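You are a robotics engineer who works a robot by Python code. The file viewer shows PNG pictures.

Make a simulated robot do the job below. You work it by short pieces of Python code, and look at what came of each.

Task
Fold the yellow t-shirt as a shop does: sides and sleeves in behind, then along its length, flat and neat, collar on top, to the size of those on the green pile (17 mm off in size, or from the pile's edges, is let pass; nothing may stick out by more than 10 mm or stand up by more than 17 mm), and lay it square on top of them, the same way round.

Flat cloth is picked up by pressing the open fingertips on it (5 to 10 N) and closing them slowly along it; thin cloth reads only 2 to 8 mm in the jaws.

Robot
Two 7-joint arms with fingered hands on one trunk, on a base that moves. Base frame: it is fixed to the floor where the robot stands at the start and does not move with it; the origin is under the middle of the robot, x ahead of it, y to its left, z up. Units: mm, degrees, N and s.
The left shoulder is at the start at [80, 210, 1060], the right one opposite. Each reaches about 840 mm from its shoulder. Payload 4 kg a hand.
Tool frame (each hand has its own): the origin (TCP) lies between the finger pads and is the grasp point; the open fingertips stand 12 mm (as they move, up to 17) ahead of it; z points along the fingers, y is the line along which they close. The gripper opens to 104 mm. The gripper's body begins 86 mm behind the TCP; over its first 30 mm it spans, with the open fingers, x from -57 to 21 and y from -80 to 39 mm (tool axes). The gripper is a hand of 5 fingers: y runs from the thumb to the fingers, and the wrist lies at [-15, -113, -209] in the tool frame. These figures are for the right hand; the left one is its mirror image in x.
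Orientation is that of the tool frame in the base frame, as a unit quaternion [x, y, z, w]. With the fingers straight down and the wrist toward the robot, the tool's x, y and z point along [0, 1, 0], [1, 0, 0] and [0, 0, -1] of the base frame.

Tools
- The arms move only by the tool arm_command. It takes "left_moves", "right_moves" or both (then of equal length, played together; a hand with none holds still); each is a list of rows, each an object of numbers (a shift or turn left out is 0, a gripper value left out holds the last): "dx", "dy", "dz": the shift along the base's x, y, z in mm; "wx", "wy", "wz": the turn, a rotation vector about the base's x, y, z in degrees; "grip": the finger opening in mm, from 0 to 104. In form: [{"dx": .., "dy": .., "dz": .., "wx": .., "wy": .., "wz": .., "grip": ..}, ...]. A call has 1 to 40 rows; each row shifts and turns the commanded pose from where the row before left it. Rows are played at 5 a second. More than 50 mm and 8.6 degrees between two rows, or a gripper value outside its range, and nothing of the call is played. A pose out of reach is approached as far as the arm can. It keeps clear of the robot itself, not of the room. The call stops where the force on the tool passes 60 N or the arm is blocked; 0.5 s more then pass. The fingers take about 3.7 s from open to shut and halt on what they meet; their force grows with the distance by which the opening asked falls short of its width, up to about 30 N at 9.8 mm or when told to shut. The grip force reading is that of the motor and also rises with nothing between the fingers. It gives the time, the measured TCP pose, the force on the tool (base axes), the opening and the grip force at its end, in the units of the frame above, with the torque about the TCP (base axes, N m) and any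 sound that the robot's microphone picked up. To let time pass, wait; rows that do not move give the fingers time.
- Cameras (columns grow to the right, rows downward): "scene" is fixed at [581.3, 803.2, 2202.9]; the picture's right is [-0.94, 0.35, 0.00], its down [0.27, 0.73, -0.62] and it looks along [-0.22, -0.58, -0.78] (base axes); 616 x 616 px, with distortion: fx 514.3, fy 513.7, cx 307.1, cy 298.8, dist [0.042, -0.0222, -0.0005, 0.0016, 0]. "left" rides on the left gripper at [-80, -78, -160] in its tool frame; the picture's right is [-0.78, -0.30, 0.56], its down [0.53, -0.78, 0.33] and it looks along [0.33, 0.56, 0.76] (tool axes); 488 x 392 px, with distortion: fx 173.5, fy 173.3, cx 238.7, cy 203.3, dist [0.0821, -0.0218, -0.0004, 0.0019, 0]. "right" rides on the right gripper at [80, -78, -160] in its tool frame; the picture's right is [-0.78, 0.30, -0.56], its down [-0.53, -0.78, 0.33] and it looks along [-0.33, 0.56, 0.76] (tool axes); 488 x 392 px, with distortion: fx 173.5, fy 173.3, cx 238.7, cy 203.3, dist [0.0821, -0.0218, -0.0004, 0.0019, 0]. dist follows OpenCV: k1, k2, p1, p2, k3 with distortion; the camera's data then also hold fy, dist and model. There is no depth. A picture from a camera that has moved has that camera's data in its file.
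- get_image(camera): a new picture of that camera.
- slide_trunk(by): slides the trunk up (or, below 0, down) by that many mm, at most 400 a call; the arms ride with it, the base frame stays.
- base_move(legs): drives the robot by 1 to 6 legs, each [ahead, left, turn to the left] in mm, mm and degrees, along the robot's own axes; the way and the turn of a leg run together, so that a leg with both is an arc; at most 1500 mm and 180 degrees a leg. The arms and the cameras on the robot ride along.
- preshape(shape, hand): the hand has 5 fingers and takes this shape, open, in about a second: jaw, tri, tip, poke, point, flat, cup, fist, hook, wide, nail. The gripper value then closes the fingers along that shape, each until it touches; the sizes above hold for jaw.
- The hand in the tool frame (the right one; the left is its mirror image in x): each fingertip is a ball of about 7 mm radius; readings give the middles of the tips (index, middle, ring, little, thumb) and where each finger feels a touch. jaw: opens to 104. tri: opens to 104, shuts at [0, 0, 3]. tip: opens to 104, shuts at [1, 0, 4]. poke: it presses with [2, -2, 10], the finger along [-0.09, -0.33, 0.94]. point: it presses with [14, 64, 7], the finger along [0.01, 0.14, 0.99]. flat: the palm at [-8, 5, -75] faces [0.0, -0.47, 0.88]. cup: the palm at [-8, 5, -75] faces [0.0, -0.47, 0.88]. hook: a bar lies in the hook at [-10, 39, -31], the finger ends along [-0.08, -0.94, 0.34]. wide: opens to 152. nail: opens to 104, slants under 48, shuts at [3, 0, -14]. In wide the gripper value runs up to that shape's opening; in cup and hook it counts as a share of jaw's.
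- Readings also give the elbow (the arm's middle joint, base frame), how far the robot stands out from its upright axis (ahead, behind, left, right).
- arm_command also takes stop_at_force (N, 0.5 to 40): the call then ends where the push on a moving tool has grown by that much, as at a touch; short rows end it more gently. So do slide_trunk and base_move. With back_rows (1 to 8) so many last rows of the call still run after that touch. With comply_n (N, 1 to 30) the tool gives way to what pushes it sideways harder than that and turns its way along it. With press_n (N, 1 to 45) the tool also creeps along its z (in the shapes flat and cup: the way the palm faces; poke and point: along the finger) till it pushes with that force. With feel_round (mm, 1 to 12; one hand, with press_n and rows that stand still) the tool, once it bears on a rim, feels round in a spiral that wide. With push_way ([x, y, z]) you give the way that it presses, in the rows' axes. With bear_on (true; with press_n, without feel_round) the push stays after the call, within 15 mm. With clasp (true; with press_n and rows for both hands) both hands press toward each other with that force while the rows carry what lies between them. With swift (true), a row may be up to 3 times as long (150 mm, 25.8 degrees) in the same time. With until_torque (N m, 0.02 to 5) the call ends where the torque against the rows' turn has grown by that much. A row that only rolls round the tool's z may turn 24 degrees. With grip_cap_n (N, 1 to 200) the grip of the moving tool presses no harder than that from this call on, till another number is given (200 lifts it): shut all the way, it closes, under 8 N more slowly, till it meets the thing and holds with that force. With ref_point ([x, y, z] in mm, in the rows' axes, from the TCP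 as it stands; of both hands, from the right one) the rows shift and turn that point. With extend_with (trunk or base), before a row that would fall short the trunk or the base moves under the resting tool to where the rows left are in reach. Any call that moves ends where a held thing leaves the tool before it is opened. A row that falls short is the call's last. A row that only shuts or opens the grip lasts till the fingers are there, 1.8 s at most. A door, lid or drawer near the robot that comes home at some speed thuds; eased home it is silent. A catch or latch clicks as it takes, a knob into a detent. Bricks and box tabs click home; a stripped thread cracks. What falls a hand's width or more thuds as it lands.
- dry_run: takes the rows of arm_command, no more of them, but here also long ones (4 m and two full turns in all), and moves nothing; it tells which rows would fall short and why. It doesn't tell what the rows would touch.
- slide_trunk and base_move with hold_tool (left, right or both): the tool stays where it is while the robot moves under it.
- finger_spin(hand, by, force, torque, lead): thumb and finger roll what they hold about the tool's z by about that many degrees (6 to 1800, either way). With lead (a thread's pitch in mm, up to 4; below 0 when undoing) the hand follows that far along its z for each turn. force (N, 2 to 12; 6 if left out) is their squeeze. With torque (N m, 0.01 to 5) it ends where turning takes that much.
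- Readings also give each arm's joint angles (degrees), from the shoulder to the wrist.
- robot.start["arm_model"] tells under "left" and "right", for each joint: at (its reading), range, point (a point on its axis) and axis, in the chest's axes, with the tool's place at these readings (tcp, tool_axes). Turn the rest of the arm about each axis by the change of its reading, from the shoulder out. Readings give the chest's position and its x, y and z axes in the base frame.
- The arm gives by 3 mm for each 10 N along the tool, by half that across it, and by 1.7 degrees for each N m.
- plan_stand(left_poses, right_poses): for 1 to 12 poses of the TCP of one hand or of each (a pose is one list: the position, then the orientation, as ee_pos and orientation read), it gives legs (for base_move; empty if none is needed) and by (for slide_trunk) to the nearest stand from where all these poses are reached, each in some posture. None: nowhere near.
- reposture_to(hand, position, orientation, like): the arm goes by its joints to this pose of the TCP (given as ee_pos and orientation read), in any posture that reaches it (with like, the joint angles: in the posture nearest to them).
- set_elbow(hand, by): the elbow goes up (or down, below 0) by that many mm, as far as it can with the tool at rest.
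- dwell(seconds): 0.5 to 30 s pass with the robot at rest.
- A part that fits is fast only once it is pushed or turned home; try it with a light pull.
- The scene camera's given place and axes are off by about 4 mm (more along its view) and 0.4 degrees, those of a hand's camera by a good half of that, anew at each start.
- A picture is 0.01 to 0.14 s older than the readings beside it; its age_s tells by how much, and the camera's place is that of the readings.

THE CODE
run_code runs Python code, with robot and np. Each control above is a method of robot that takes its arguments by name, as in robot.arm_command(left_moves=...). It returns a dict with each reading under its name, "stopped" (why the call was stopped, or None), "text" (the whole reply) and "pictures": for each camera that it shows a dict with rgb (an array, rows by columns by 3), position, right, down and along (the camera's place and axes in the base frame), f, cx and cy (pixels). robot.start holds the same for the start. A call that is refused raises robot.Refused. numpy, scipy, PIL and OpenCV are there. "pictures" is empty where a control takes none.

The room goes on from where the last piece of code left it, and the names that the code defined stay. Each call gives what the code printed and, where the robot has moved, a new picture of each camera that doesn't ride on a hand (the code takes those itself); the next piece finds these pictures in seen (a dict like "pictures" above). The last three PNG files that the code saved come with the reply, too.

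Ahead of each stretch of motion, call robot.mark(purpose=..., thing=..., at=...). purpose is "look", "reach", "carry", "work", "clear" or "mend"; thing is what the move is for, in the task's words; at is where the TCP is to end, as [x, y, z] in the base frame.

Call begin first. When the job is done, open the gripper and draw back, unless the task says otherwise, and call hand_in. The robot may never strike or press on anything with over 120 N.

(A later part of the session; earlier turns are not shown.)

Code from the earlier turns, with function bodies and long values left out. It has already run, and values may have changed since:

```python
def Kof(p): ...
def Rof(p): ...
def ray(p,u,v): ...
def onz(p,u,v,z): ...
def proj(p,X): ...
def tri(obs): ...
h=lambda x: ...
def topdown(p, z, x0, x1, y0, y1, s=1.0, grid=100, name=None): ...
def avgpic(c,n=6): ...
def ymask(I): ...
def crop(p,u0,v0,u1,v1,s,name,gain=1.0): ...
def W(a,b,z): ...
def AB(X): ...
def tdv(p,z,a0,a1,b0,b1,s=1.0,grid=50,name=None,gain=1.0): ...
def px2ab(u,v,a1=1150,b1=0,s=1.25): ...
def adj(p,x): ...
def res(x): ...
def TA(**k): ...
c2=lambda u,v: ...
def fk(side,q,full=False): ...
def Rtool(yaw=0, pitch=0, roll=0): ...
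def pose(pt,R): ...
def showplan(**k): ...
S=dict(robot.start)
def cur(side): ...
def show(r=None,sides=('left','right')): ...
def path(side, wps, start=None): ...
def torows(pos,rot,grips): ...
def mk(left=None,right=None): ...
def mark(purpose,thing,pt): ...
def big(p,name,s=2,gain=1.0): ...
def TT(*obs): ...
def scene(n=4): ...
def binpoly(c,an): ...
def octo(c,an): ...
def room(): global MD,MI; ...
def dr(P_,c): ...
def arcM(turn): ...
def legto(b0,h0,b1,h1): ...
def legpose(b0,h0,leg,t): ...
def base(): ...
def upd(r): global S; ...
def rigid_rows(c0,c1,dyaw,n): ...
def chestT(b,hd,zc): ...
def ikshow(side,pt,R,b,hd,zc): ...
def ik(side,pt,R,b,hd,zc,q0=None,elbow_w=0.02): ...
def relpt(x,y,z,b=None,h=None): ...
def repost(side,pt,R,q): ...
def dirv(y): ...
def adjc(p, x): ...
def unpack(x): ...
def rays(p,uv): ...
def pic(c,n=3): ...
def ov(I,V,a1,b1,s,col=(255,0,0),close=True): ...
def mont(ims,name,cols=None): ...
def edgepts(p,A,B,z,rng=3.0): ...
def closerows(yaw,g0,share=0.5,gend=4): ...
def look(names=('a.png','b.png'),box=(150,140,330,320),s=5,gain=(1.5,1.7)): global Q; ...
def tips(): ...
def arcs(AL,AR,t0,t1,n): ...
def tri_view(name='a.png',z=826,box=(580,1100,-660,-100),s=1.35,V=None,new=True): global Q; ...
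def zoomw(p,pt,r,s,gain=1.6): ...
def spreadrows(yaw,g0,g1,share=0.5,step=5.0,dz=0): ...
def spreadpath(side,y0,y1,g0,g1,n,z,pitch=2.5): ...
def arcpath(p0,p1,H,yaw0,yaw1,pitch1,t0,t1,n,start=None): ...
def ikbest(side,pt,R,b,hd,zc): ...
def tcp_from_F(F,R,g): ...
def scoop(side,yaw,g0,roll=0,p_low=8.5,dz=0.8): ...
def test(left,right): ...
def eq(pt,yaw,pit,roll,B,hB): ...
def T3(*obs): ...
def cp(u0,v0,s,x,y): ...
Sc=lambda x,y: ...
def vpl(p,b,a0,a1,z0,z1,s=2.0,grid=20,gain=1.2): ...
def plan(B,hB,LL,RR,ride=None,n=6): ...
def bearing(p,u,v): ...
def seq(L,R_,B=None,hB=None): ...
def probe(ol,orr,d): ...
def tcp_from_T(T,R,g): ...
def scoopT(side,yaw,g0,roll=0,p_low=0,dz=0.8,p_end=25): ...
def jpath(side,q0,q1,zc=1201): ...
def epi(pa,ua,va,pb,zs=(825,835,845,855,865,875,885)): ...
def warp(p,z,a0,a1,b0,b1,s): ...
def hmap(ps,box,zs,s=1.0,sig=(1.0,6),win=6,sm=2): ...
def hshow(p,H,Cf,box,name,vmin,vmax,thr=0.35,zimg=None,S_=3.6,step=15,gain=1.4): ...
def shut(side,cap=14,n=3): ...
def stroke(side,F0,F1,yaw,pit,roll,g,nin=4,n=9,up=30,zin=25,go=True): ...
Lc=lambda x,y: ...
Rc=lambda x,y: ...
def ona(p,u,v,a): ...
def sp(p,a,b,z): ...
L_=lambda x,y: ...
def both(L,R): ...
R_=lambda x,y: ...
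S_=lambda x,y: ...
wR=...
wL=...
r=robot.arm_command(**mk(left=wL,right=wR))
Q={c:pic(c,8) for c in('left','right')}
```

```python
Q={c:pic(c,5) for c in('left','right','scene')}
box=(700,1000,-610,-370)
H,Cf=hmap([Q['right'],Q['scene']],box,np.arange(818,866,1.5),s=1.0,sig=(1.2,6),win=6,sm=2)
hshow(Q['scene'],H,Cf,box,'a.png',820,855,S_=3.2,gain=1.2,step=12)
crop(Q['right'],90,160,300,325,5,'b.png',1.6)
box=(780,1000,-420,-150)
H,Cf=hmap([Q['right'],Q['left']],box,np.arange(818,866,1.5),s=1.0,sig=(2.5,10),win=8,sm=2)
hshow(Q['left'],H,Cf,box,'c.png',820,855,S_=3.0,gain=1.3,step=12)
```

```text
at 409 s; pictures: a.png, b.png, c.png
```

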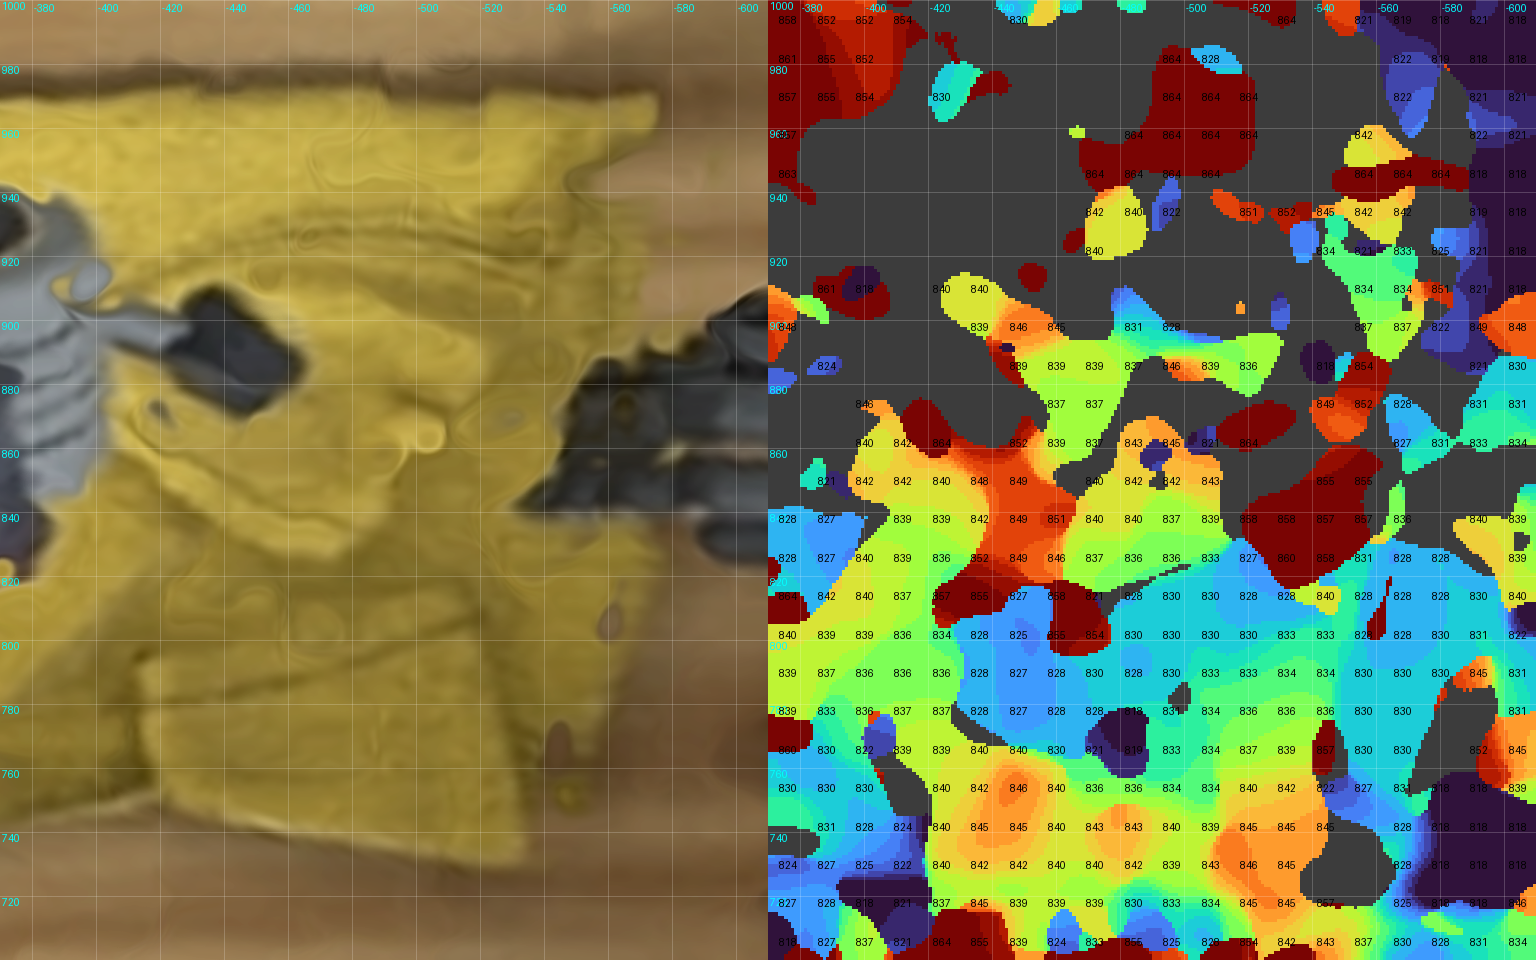

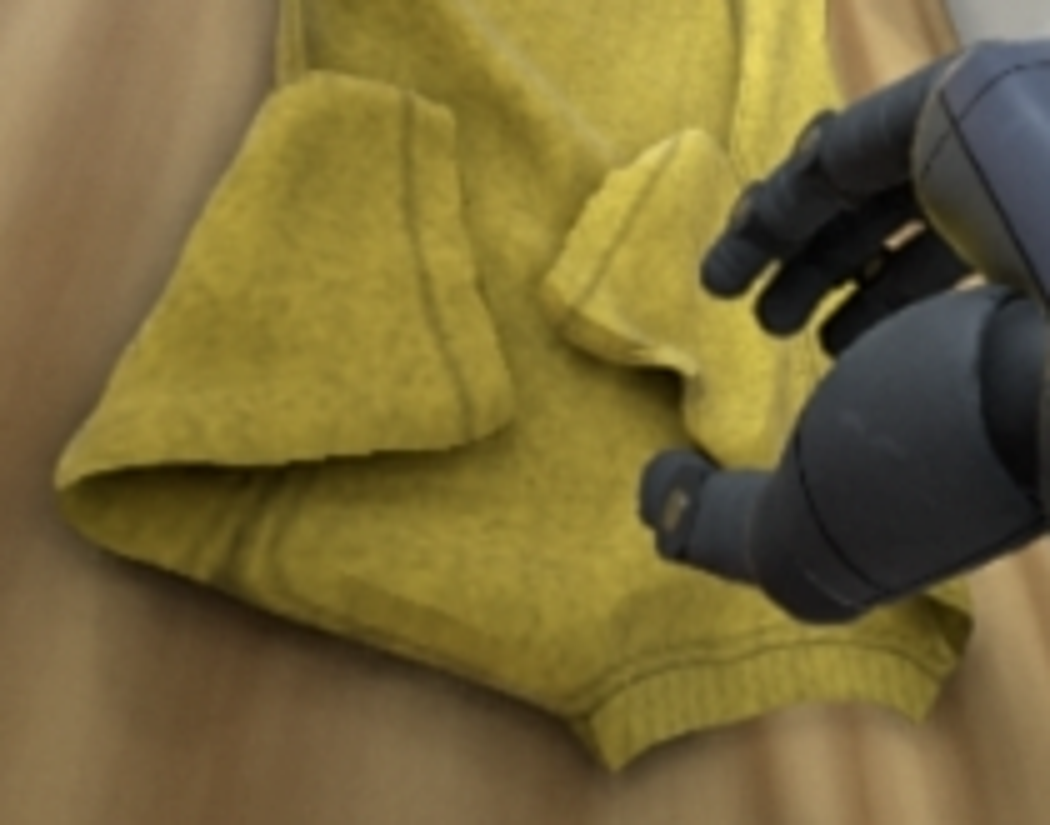

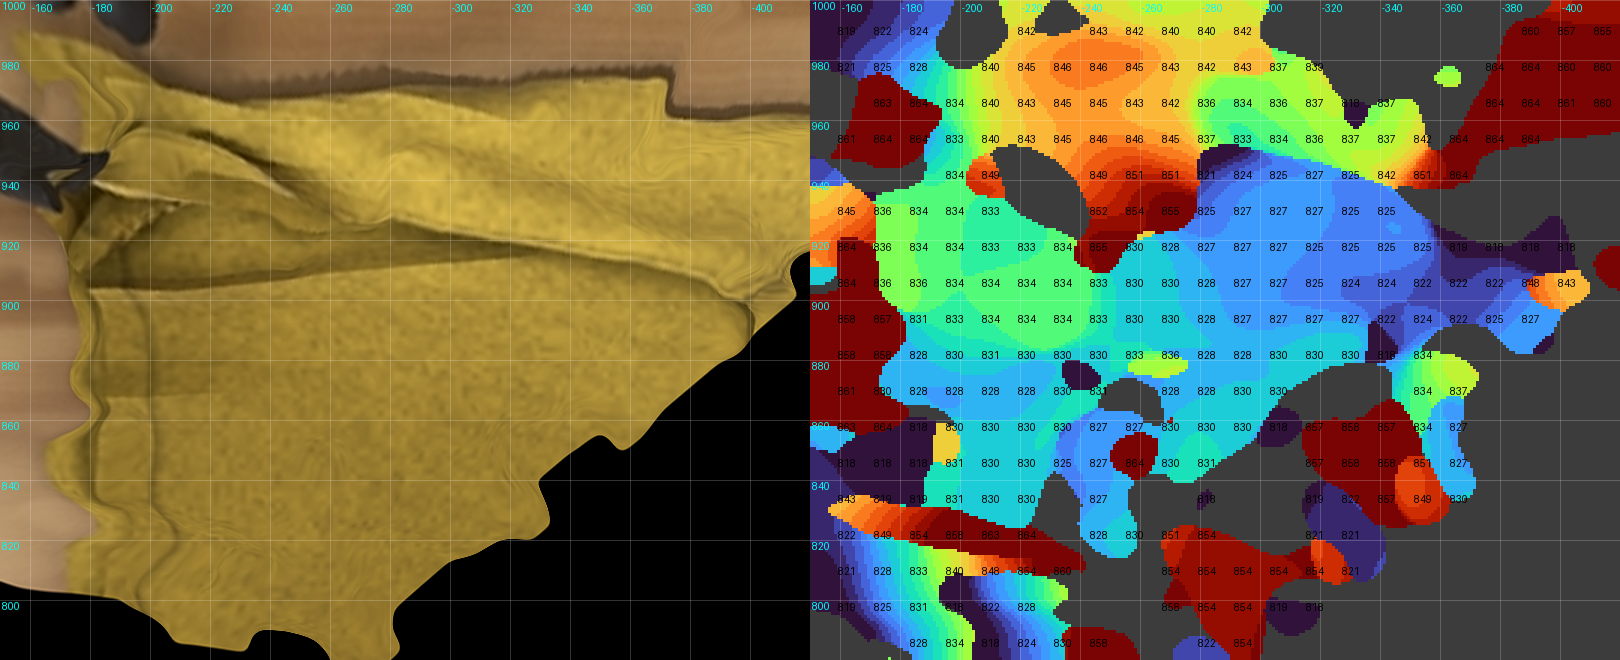

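```python
RL=Rtool(0,-22,0)
wL=[(3,tcp_from_F((969,-197,852),RL,24),RL,None),(2,tcp_from_F((966,-197,835),RL,24),RL,None),(6,tcp_from_F((900,-195,832),RL,24),RL,None),(1,tcp_from_F((897,-195,830.2),RL,24),RL,None)]
RR=Rtool(88,-20,-5)
wR=[(9,tcp_from_F((944,-392,866),RR,22),RR,22),(3,None,None,None)]
test(wL,wR)
mark('work','yellow t-shirt',wL[-1][1])
r=robot.arm_command(**mk(left=wL,right=wR)); show(r)
tri_view('a.png',z=832,box=(660,1090,-640,-100),s=1.5)
crop(Q['left'],200,130,440,370,4,'c.png',1.4)
```

```text
left_moves 12 max step 14.6 6.2
right_moves 12 max step 31.2 4.2
every row is in reach

left_moves 12 max step 14.6 6.2
right_moves 12 max step 31.2 4.2
stopped: None t 412.1
left tcp [ 881.3 -195.1  840.7] z_ax [-0.38 -0.01 -0.93] y_ax [ 0.93  0.   -0.38] F [ 3.  -0.7 -1.1] open 26.3 gf 0.0 elbow [ 725.   25. 1260.] q [31.5, 98.7, -126.7, 91.0, 83.1, -45.5, 64.9]
right tcp [ 943.2 -406.7  875.6] z_ax [ 0.07 -0.34 -0.94] y_ax [ 0.06  0.94 -0.34] F [ 0.8 -0.1  0.3] open 22.7 gf 0.1 elbow [ 738. -670. 1095.] q [18.4, 69.8, -78.6, 66.8, 75.1, -76.2, -44.0]
base [ 402. -351.] -0.4 chest z 1202.3
at 412 s; pictures: scene, a.png, c.png
```

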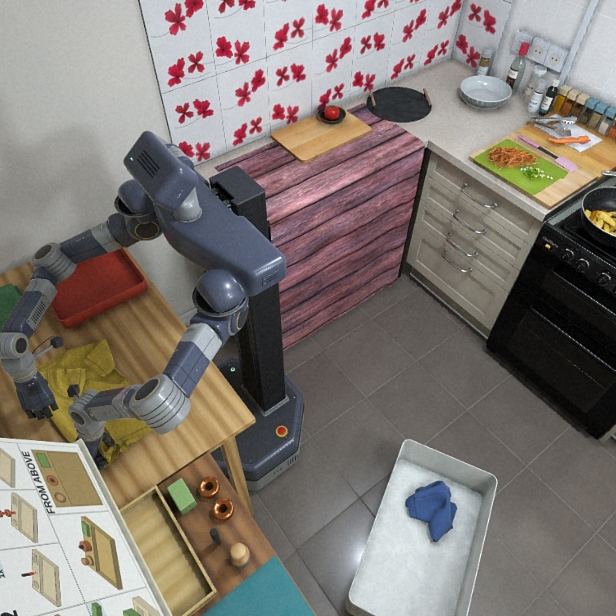

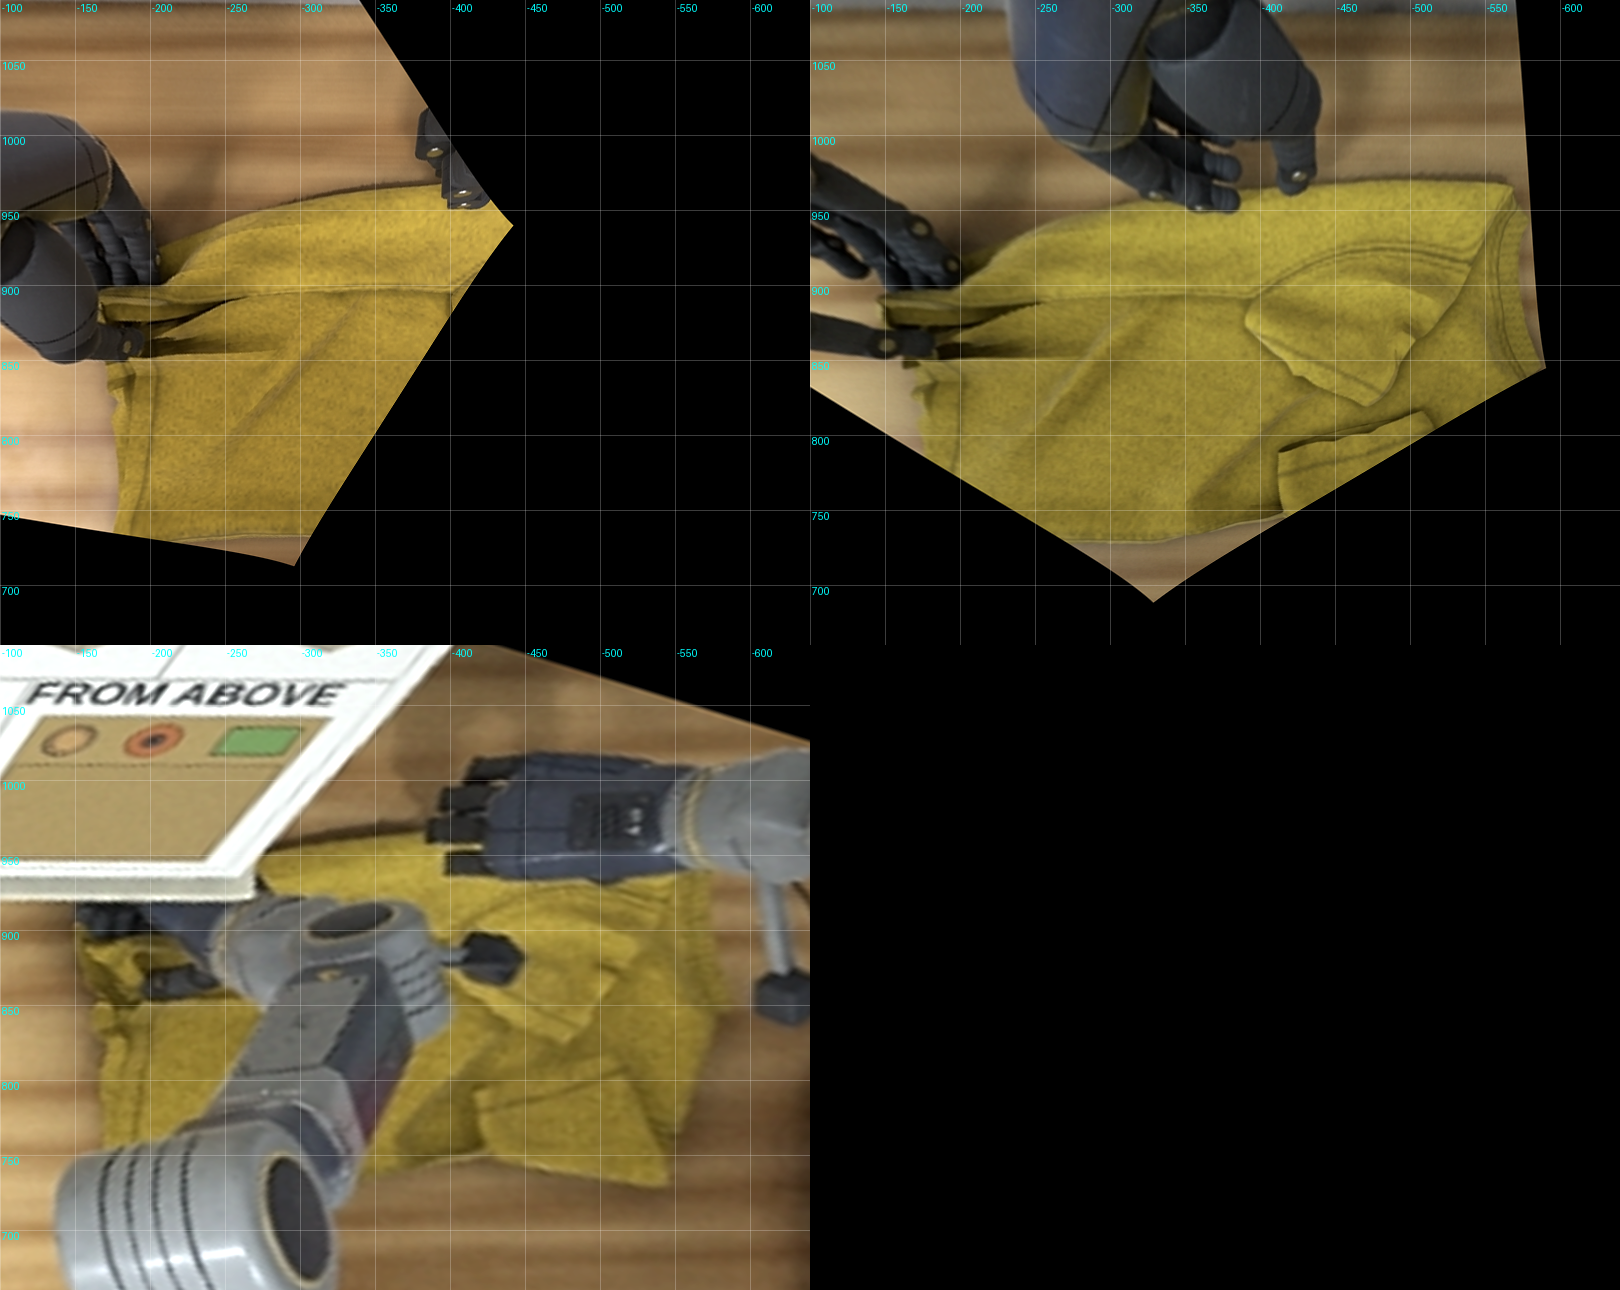

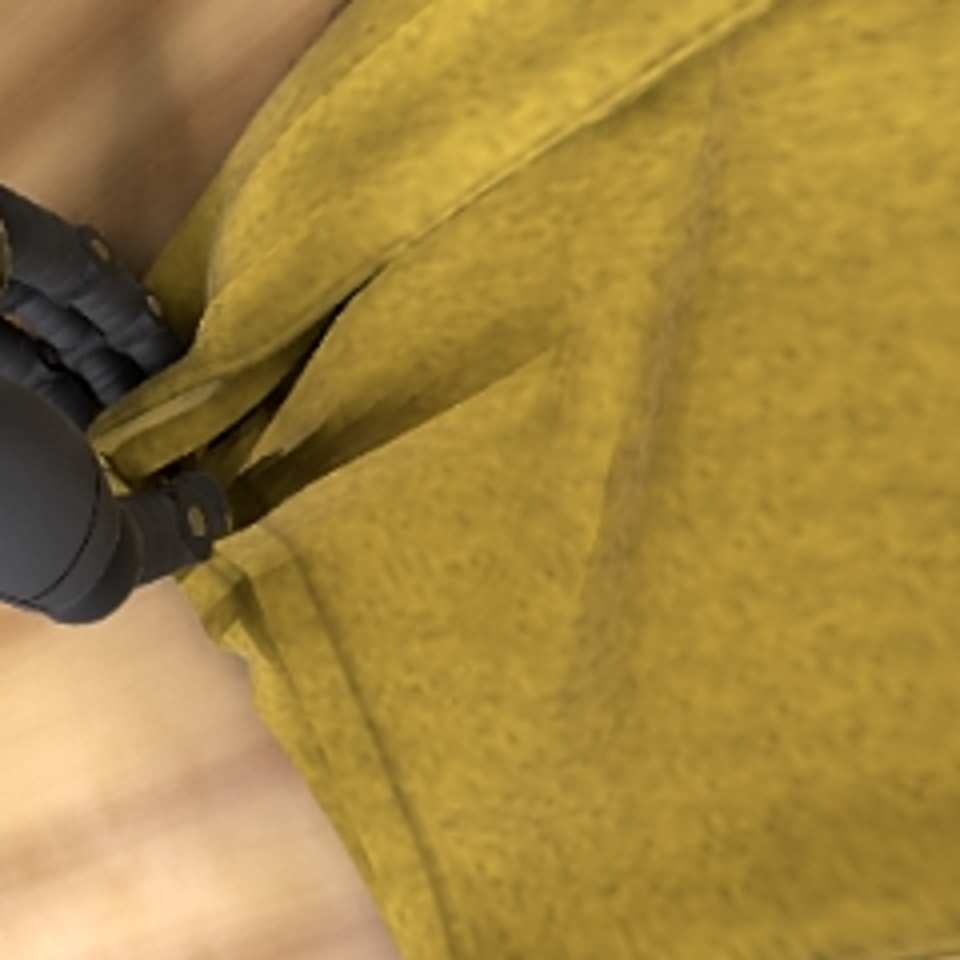

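```python
Q={c:pic(c,8) for c in('left','right','scene')}
crop(Q['left'],210,195,320,305,9,'a.png',1.6)
u=proj(Q['right'],W(885,-195,835)[None])[0]; u0,v0=max(int(u[0])-45,0),max(int(u[1])-40,0); print(u0,v0)
crop(Q['right'],u0,v0,u0+90,v0+90,11,'b.png',1.6)
u=proj(Q['scene'],W(880,-195,835)[None])[0]; u1,v1=int(u[0])-25,int(u[1])-25; print(u1,v1)
crop(Q['scene'],u1,v1,u1+50,v1+50,18,'c.png',1.3); tips()
```

```text
210 40
80 423
left [[-5.4, 20.0, 3.7], [11.0, 19.0, 3.5], [27.0, 20.2, -0.2], [43.1, 23.8, -13.2], [0.1, -19.9, 2.3]] None
right [[6.1, 17.8, 3.9], [-10.9, 17.8, 4.0], [-28.2, 19.5, -0.2], [-42.1, 21.2, -12.3], [0.2, -19.1, 2.8]] None
at 412 s; pictures: a.png, b.png, c.png
```

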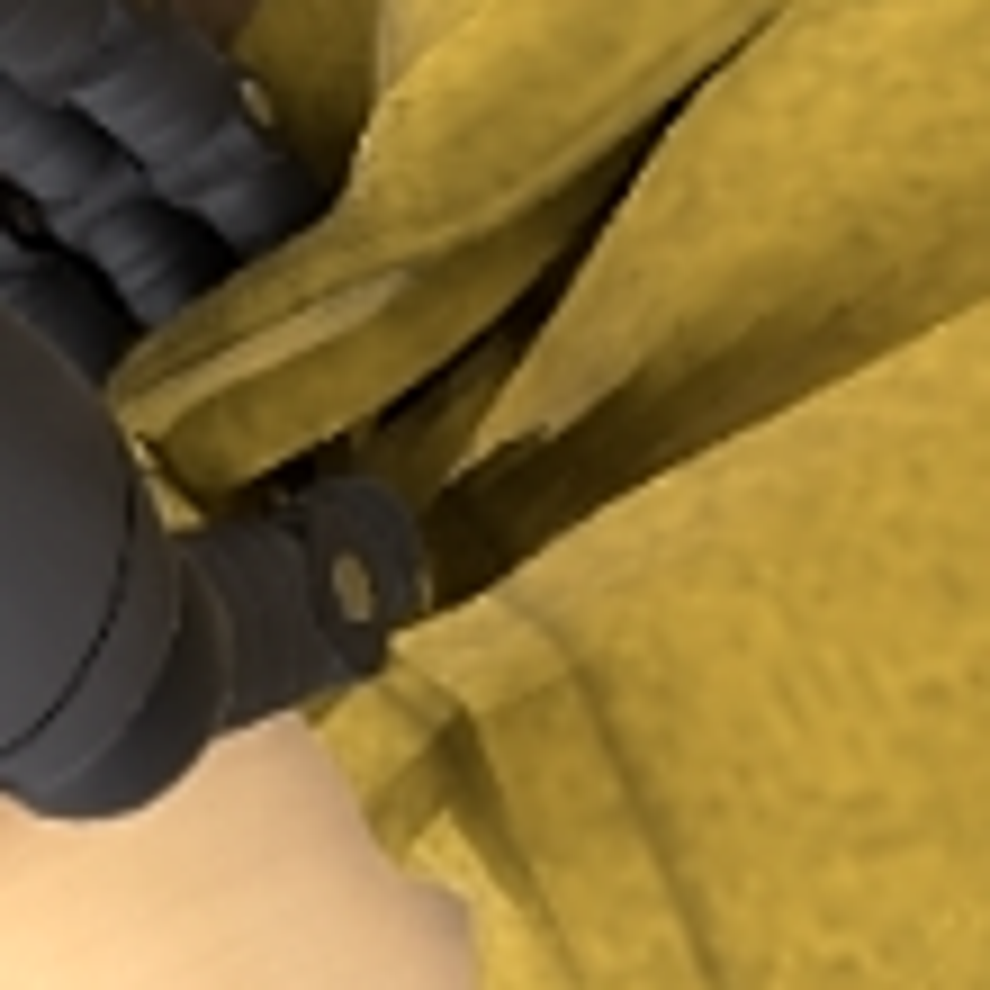

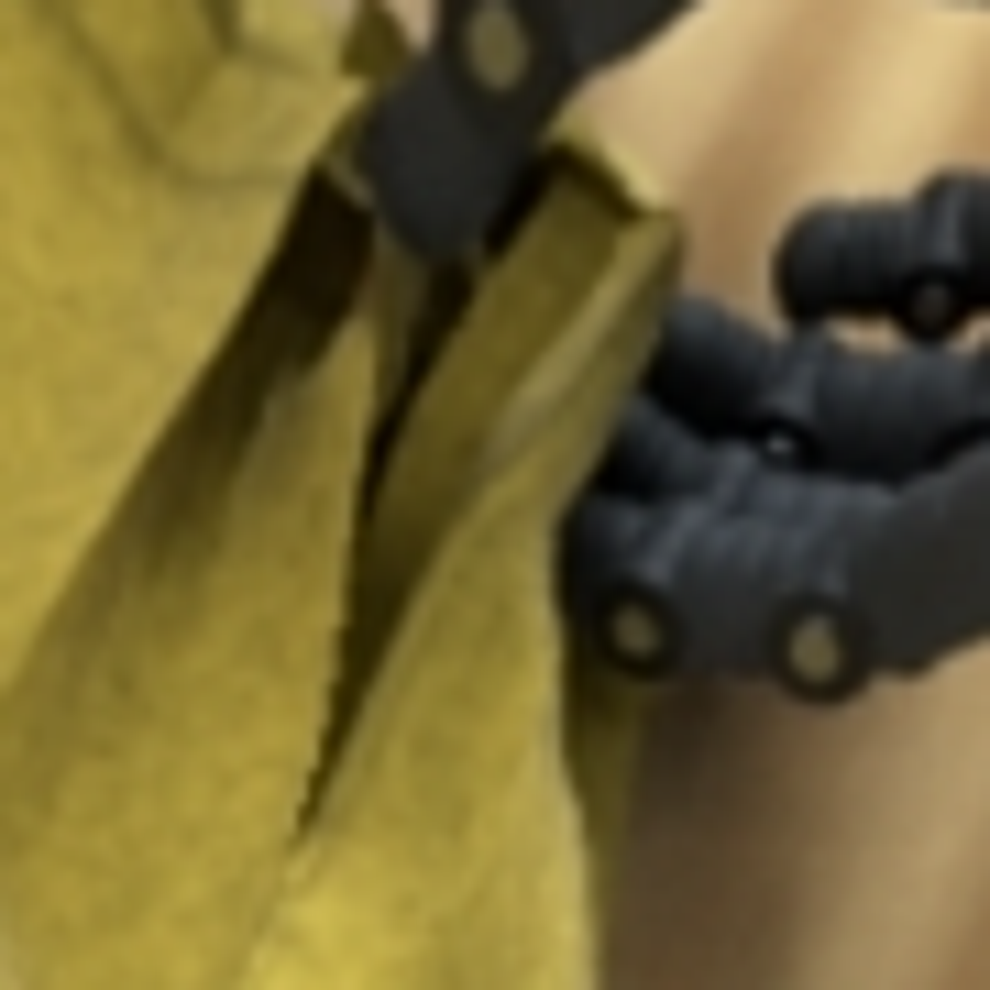

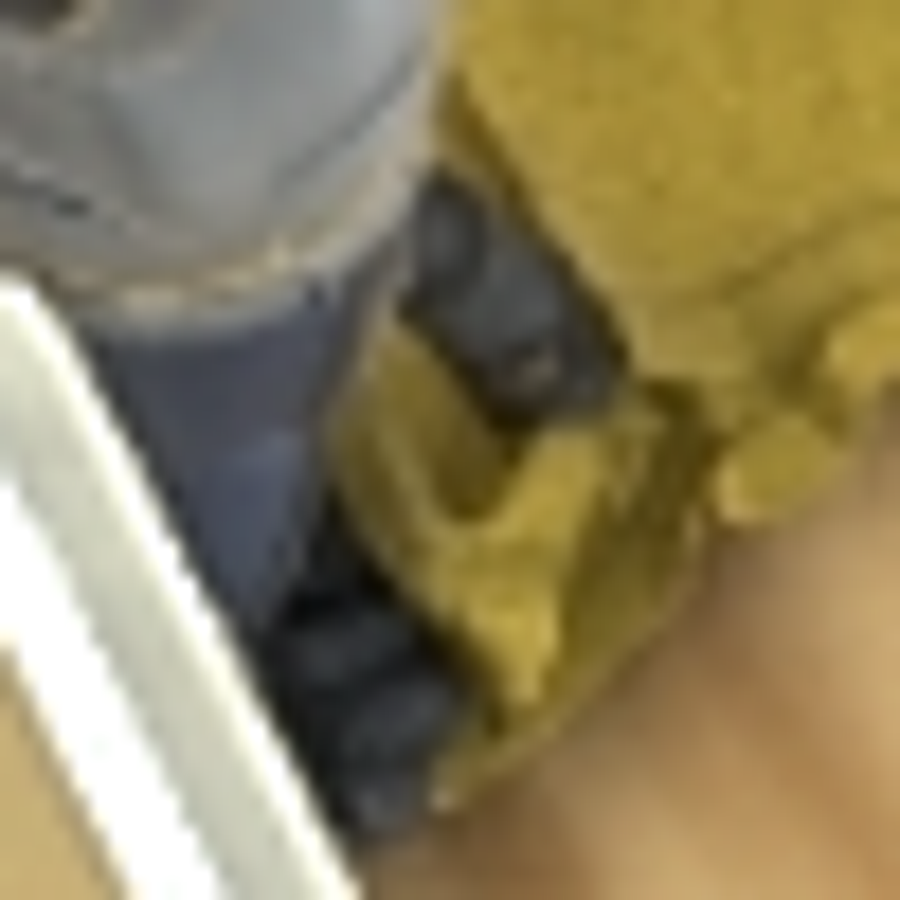

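```python
L_=lambda x,y:(Q['left'],*cp(210,195,9,x,y)); R_=lambda x,y:(Q['right'],*cp(210,40,11,x,y))
print('seam end',T3(L_(140,420),R_(645,225)))
print('seam light end',T3(L_(400,282),R_(495,450)))
print('inner corner',T3(L_(205,520),R_(555,145)))
print('outer corner',T3(L_(110,385),R_(675,215)))
print('gap end',T3(L_(780,10),R_(300,835)))
print('BL ridge hem',T3(L_(395,640),R_(355,90)))
p,R=cur('left')
for t in S['left_fingertips']: print((p+AB(R@np.array(t))).round())
```

```text
seam end (array([ 885., -184.,  859.]), [2.5, 2.5])
seam light end (array([ 884., -218.,  856.]), [2.3, 2.3])
inner corner (array([ 872., -184.,  856.]), [2.3, 2.3])
outer corner (array([ 888., -186.,  865.]), [3.9, 3.9])
gap end (array([ 888., -266.,  846.]), [2.3, 2.3])
BL ridge hem (array([ 851., -194.,  850.]), [2.0, 2.0])
[ 898. -201.  830.]
[ 898. -184.  830.]
[ 900. -168.  833.]
[ 908. -152.  844.]
[ 862. -195.  846.]
at 412 s; pictures: none, as the robot has not moved
```

```python
wL=[(3,(885,-199,856),Rtool(0,-8,0),None)]
mark('mend','yellow t-shirt',wL[-1][1])
r=robot.arm_command(**mk(left=wL)); show(r,('left',))
Q={c:pic(c,4) for c in('left','right')}
crop(Q['left'],200,185,320,305,8,'a.png',1.6); crop(Q['right'],210,30,300,120,11,'b.png',1.6)
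```

```text
left_moves 3 max step 6.6 4.7
stopped: None t 413.3
left tcp [ 884.6 -198.8  855.2] z_ax [-0.14  0.01 -0.99] y_ax [ 0.99  0.   -0.14] F [-0.4  0.8 -1.8] open 26.3 gf 0.1 elbow [ 713.   42. 1257.] q [35.5, 98.1, -125.3, 102.8, 53.7, -47.4, 88.7]
base [ 402. -351.] -0.4 chest z 1202.9
at 413 s; pictures: scene, a.png, b.png
```

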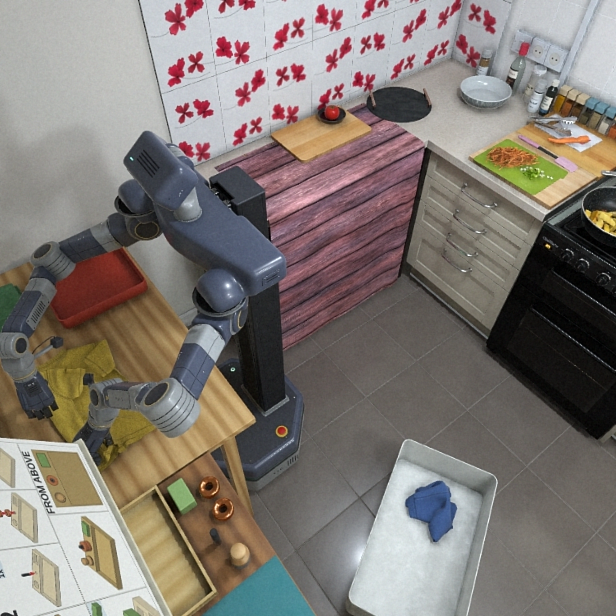

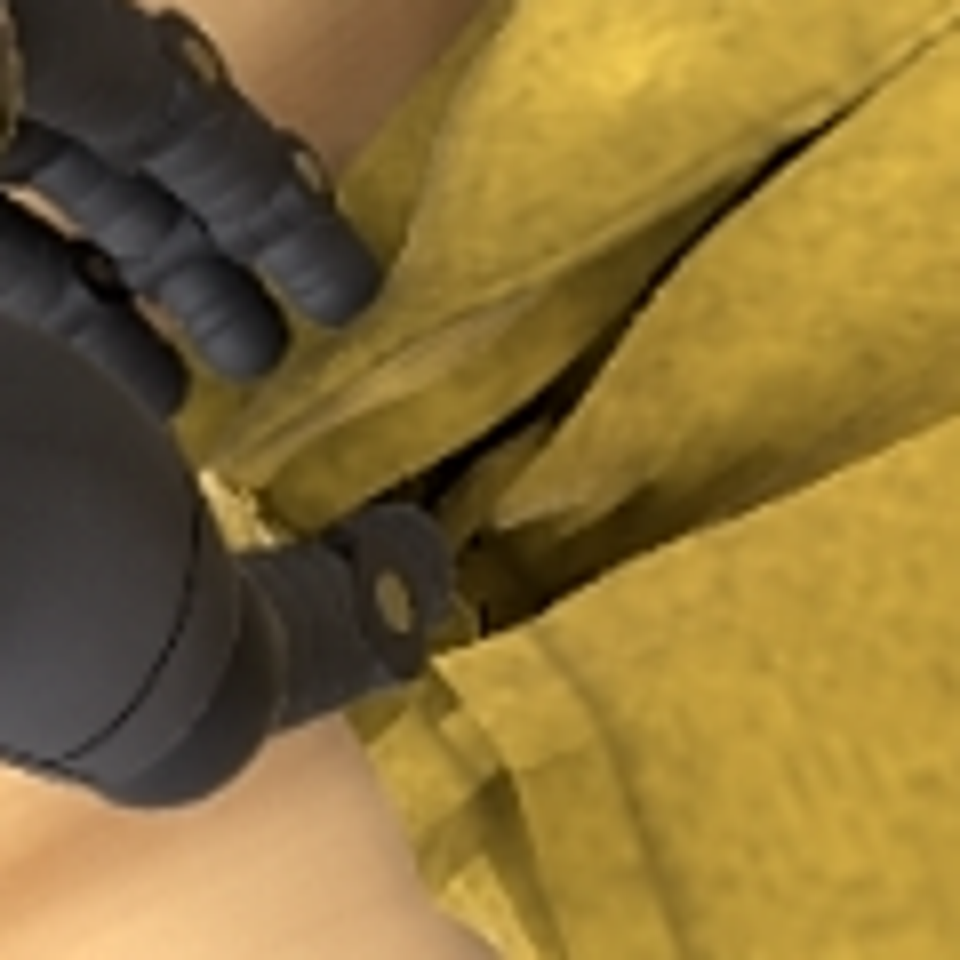

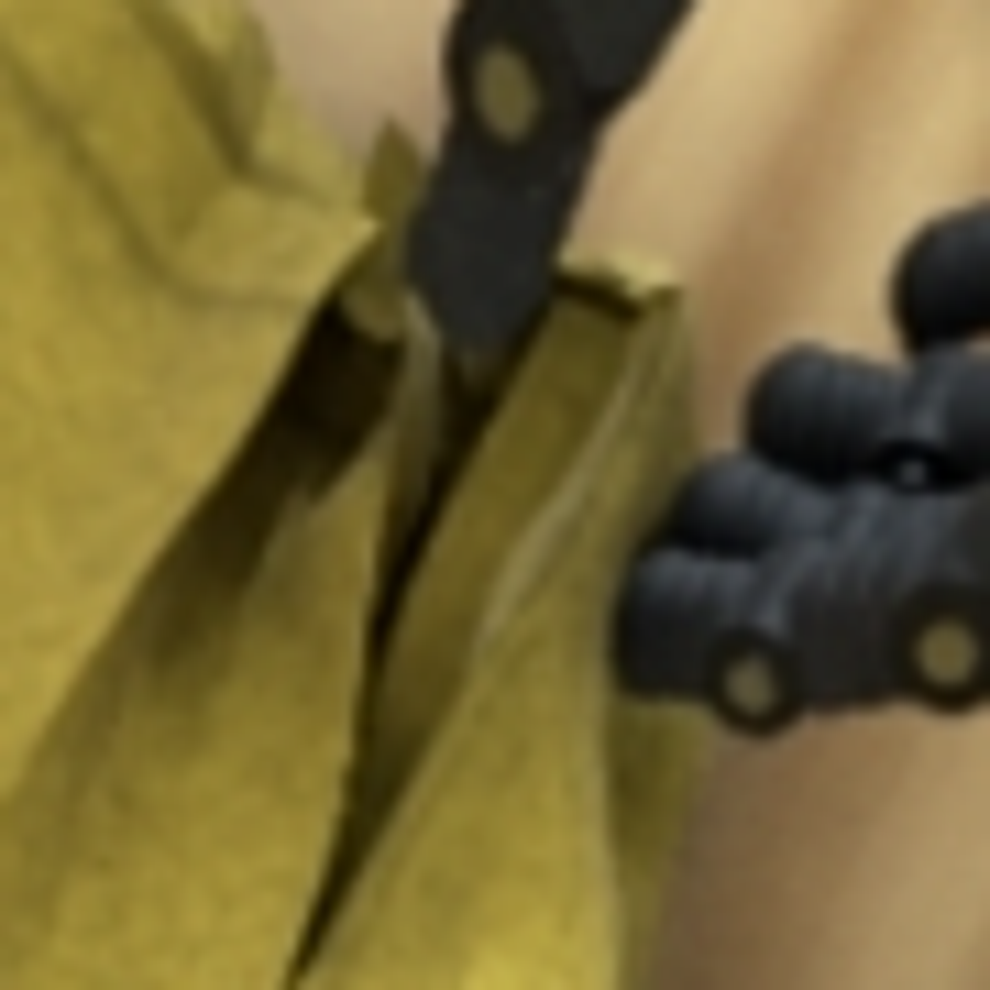

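```python
r=robot.arm_command(left_moves=[dict(dz=-2.,grip=0.),{},{},{}],grip_cap_n=14); show(r,('left',))
if S['left_finger_force']<8: shut('left')
wL=[(2,(895,-197,868),None,None),(5,(968,-190,872),Rtool(0,-4,0),None),(5,None,None,None)]
wR=[(4,(850,-430,890),Rtool(80,-6,0),None),(5,(768,-262,870),Rtool(70,8,0),None),(3,(765,-215,848),Rtool(70,6,0),None)]
test(wL,wR)
mark('mend','yellow t-shirt',wL[1][1])
r=robot.arm_command(**mk(left=wL,right=wR)); show(r)
tri_view('a.png',z=828,box=(660,1090,-640,-100),s=1.5)
big(Q['left'],'b.png',2,1.4)
```

```text
stopped: None t 415.5
left tcp [ 884.  -199.9  853.1] z_ax [-0.14  0.01 -0.99] y_ax [ 0.99  0.   -0.14] F [ 0.5  1.4 -0.6] open 0.0 gf 14.1 elbow [ 714.   42. 1254.] q [35.3, 97.7, -125.4, 102.7, 53.3, -47.5, 89.0]
base [ 402. -351.] -0.4 chest z 1202.9
left_moves 12 max step 19.9 0.8
right_moves 12 max step 48.9 4.1
every row is in reach

left_moves 12 max step 19.9 0.8
right_moves 12 max step 48.9 4.1
stopped: None t 418.5
left tcp [ 967.9 -189.4  872.1] z_ax [-0.07  0.   -1.  ] y_ax [ 1.   -0.   -0.07] F [-0.  -1.1 -2.2] open 0.0 gf 14.0 elbow [ 722.   30. 1256.] q [32.5, 98.2, -123.5, 88.4, 61.3, -41.6, 76.9]
right tcp [ 765.  -214.9  848.3] z_ax [ 0.04  0.09 -0.99] y_ax [0.34 0.93 0.1 ] F [-0.6 -2.1  0.1] open 22.7 gf 0.0 elbow [ 666. -632.  978.] q [14.9, 42.1, -83.1, 97.6, 38.4, -57.5, 5.6]
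base [ 402. -351.] -0.4 chest z 1202.2
at 418 s; pictures: scene, a.png, b.png
```

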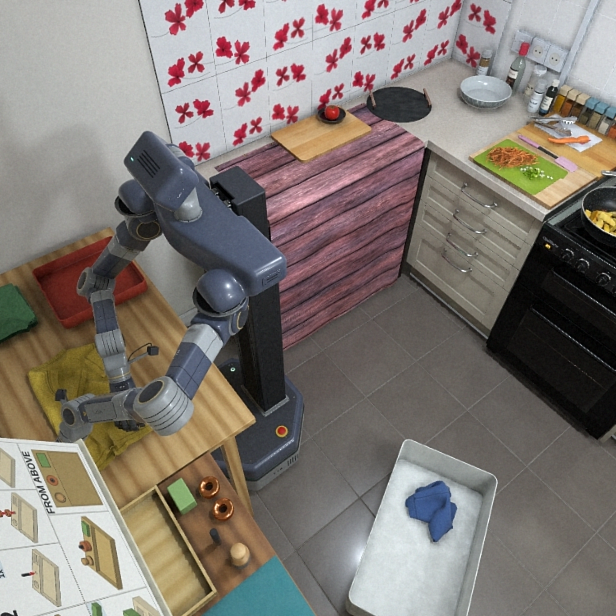

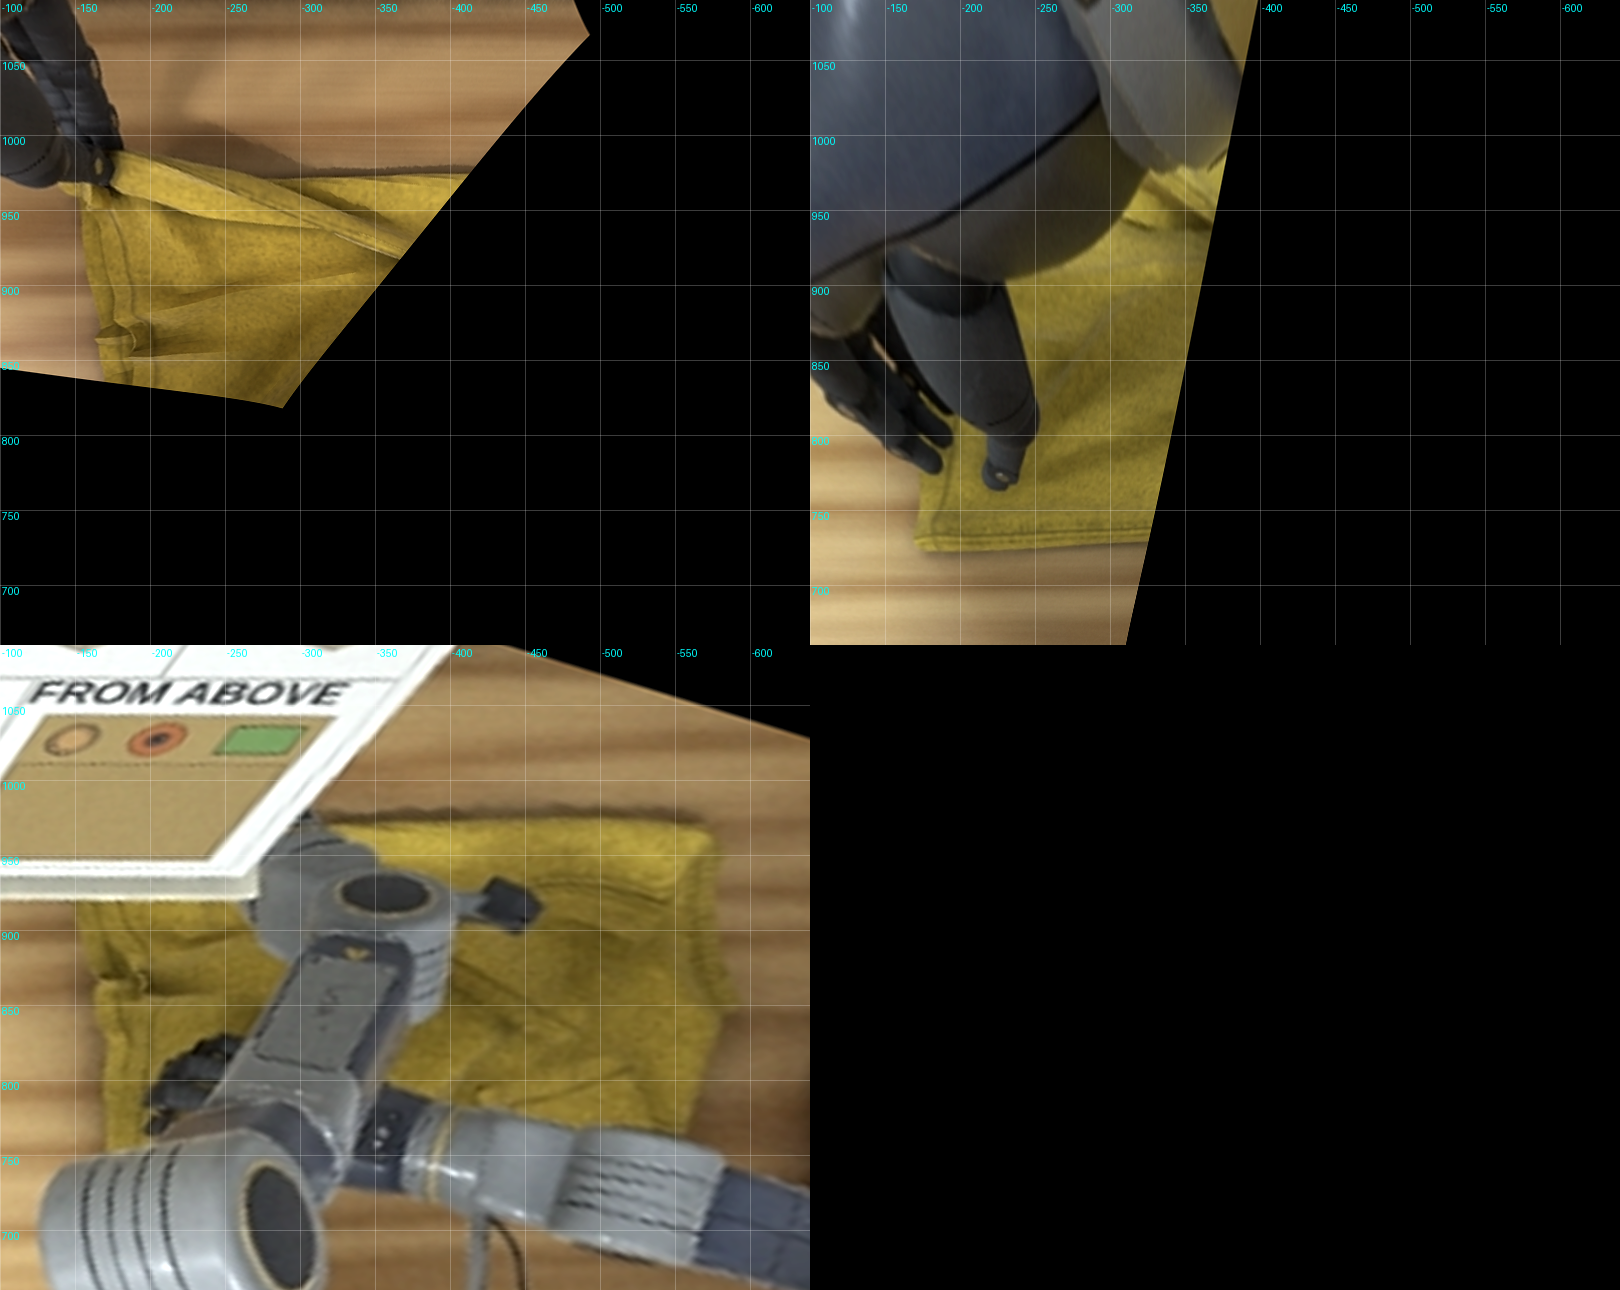

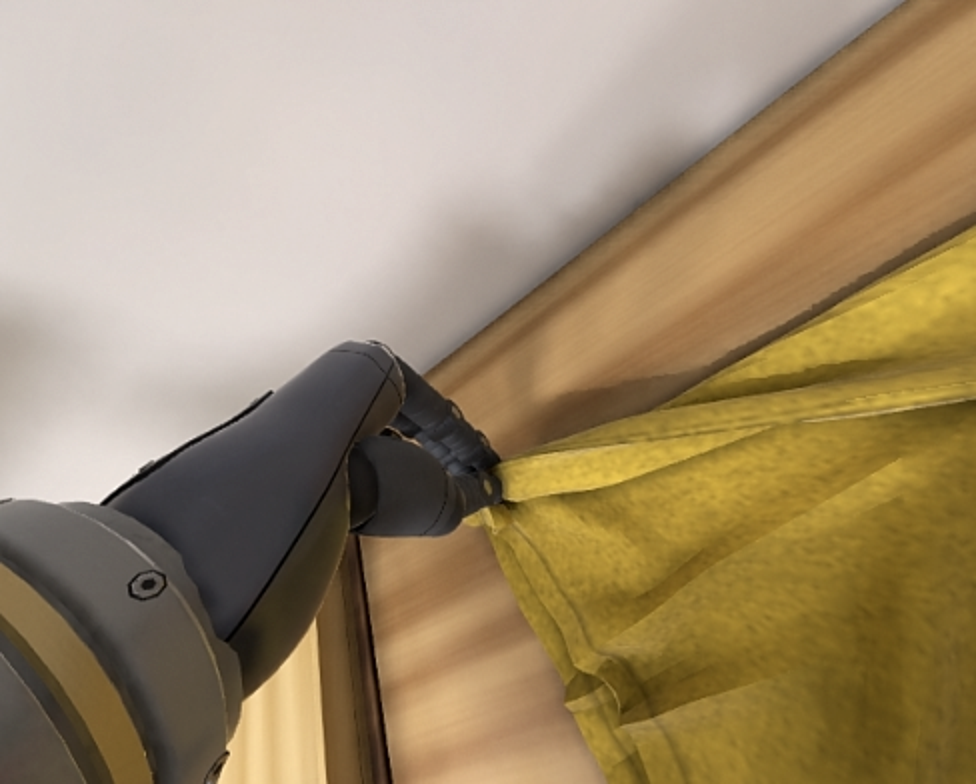

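```python
wR=[(2,(765,-215,833.2),Rtool(70,1,0),None),(6,None,None,None)]
wL=[(3,None,None,None),(5,(1008,-187,852),Rtool(0,4,0),None)]
mark('mend','yellow t-shirt',wL[1][1])
r=robot.arm_command(**mk(left=wL,right=wR)); show(r)
tri_view('a.png',z=828,box=(660,1090,-640,-100),s=1.5)
big(Q['left'],'b.png',2,1.4)
```

```text
left_moves 8 max step 14.0 1.6
right_moves 8 max step 9.9 2.4
stopped: None t 420.6
left tcp [1007.6 -187.1  852.2] z_ax [ 0.07 -0.   -1.  ] y_ax [ 1.   -0.    0.07] F [-1.6 -0.2 -1.1] open 0.0 gf 13.5 elbow [ 729.   27. 1226.] q [31.2, 92.4, -125.0, 82.8, 45.5, -38.1, 86.2]
right tcp [ 764.4 -215.   834.4] z_ax [ 0.01  0.01 -1.  ] y_ax [0.34 0.94 0.02] F [-0.  -1.4  1.6] open 20.5 gf 0.0 elbow [ 681. -621.  987.] q [10.8, 44.8, -82.8, 94.1, 40.0, -60.2, 7.5]
base [ 402. -351.] -0.4 chest z 1201.6
at 421 s; pictures: scene, a.png, b.png
```

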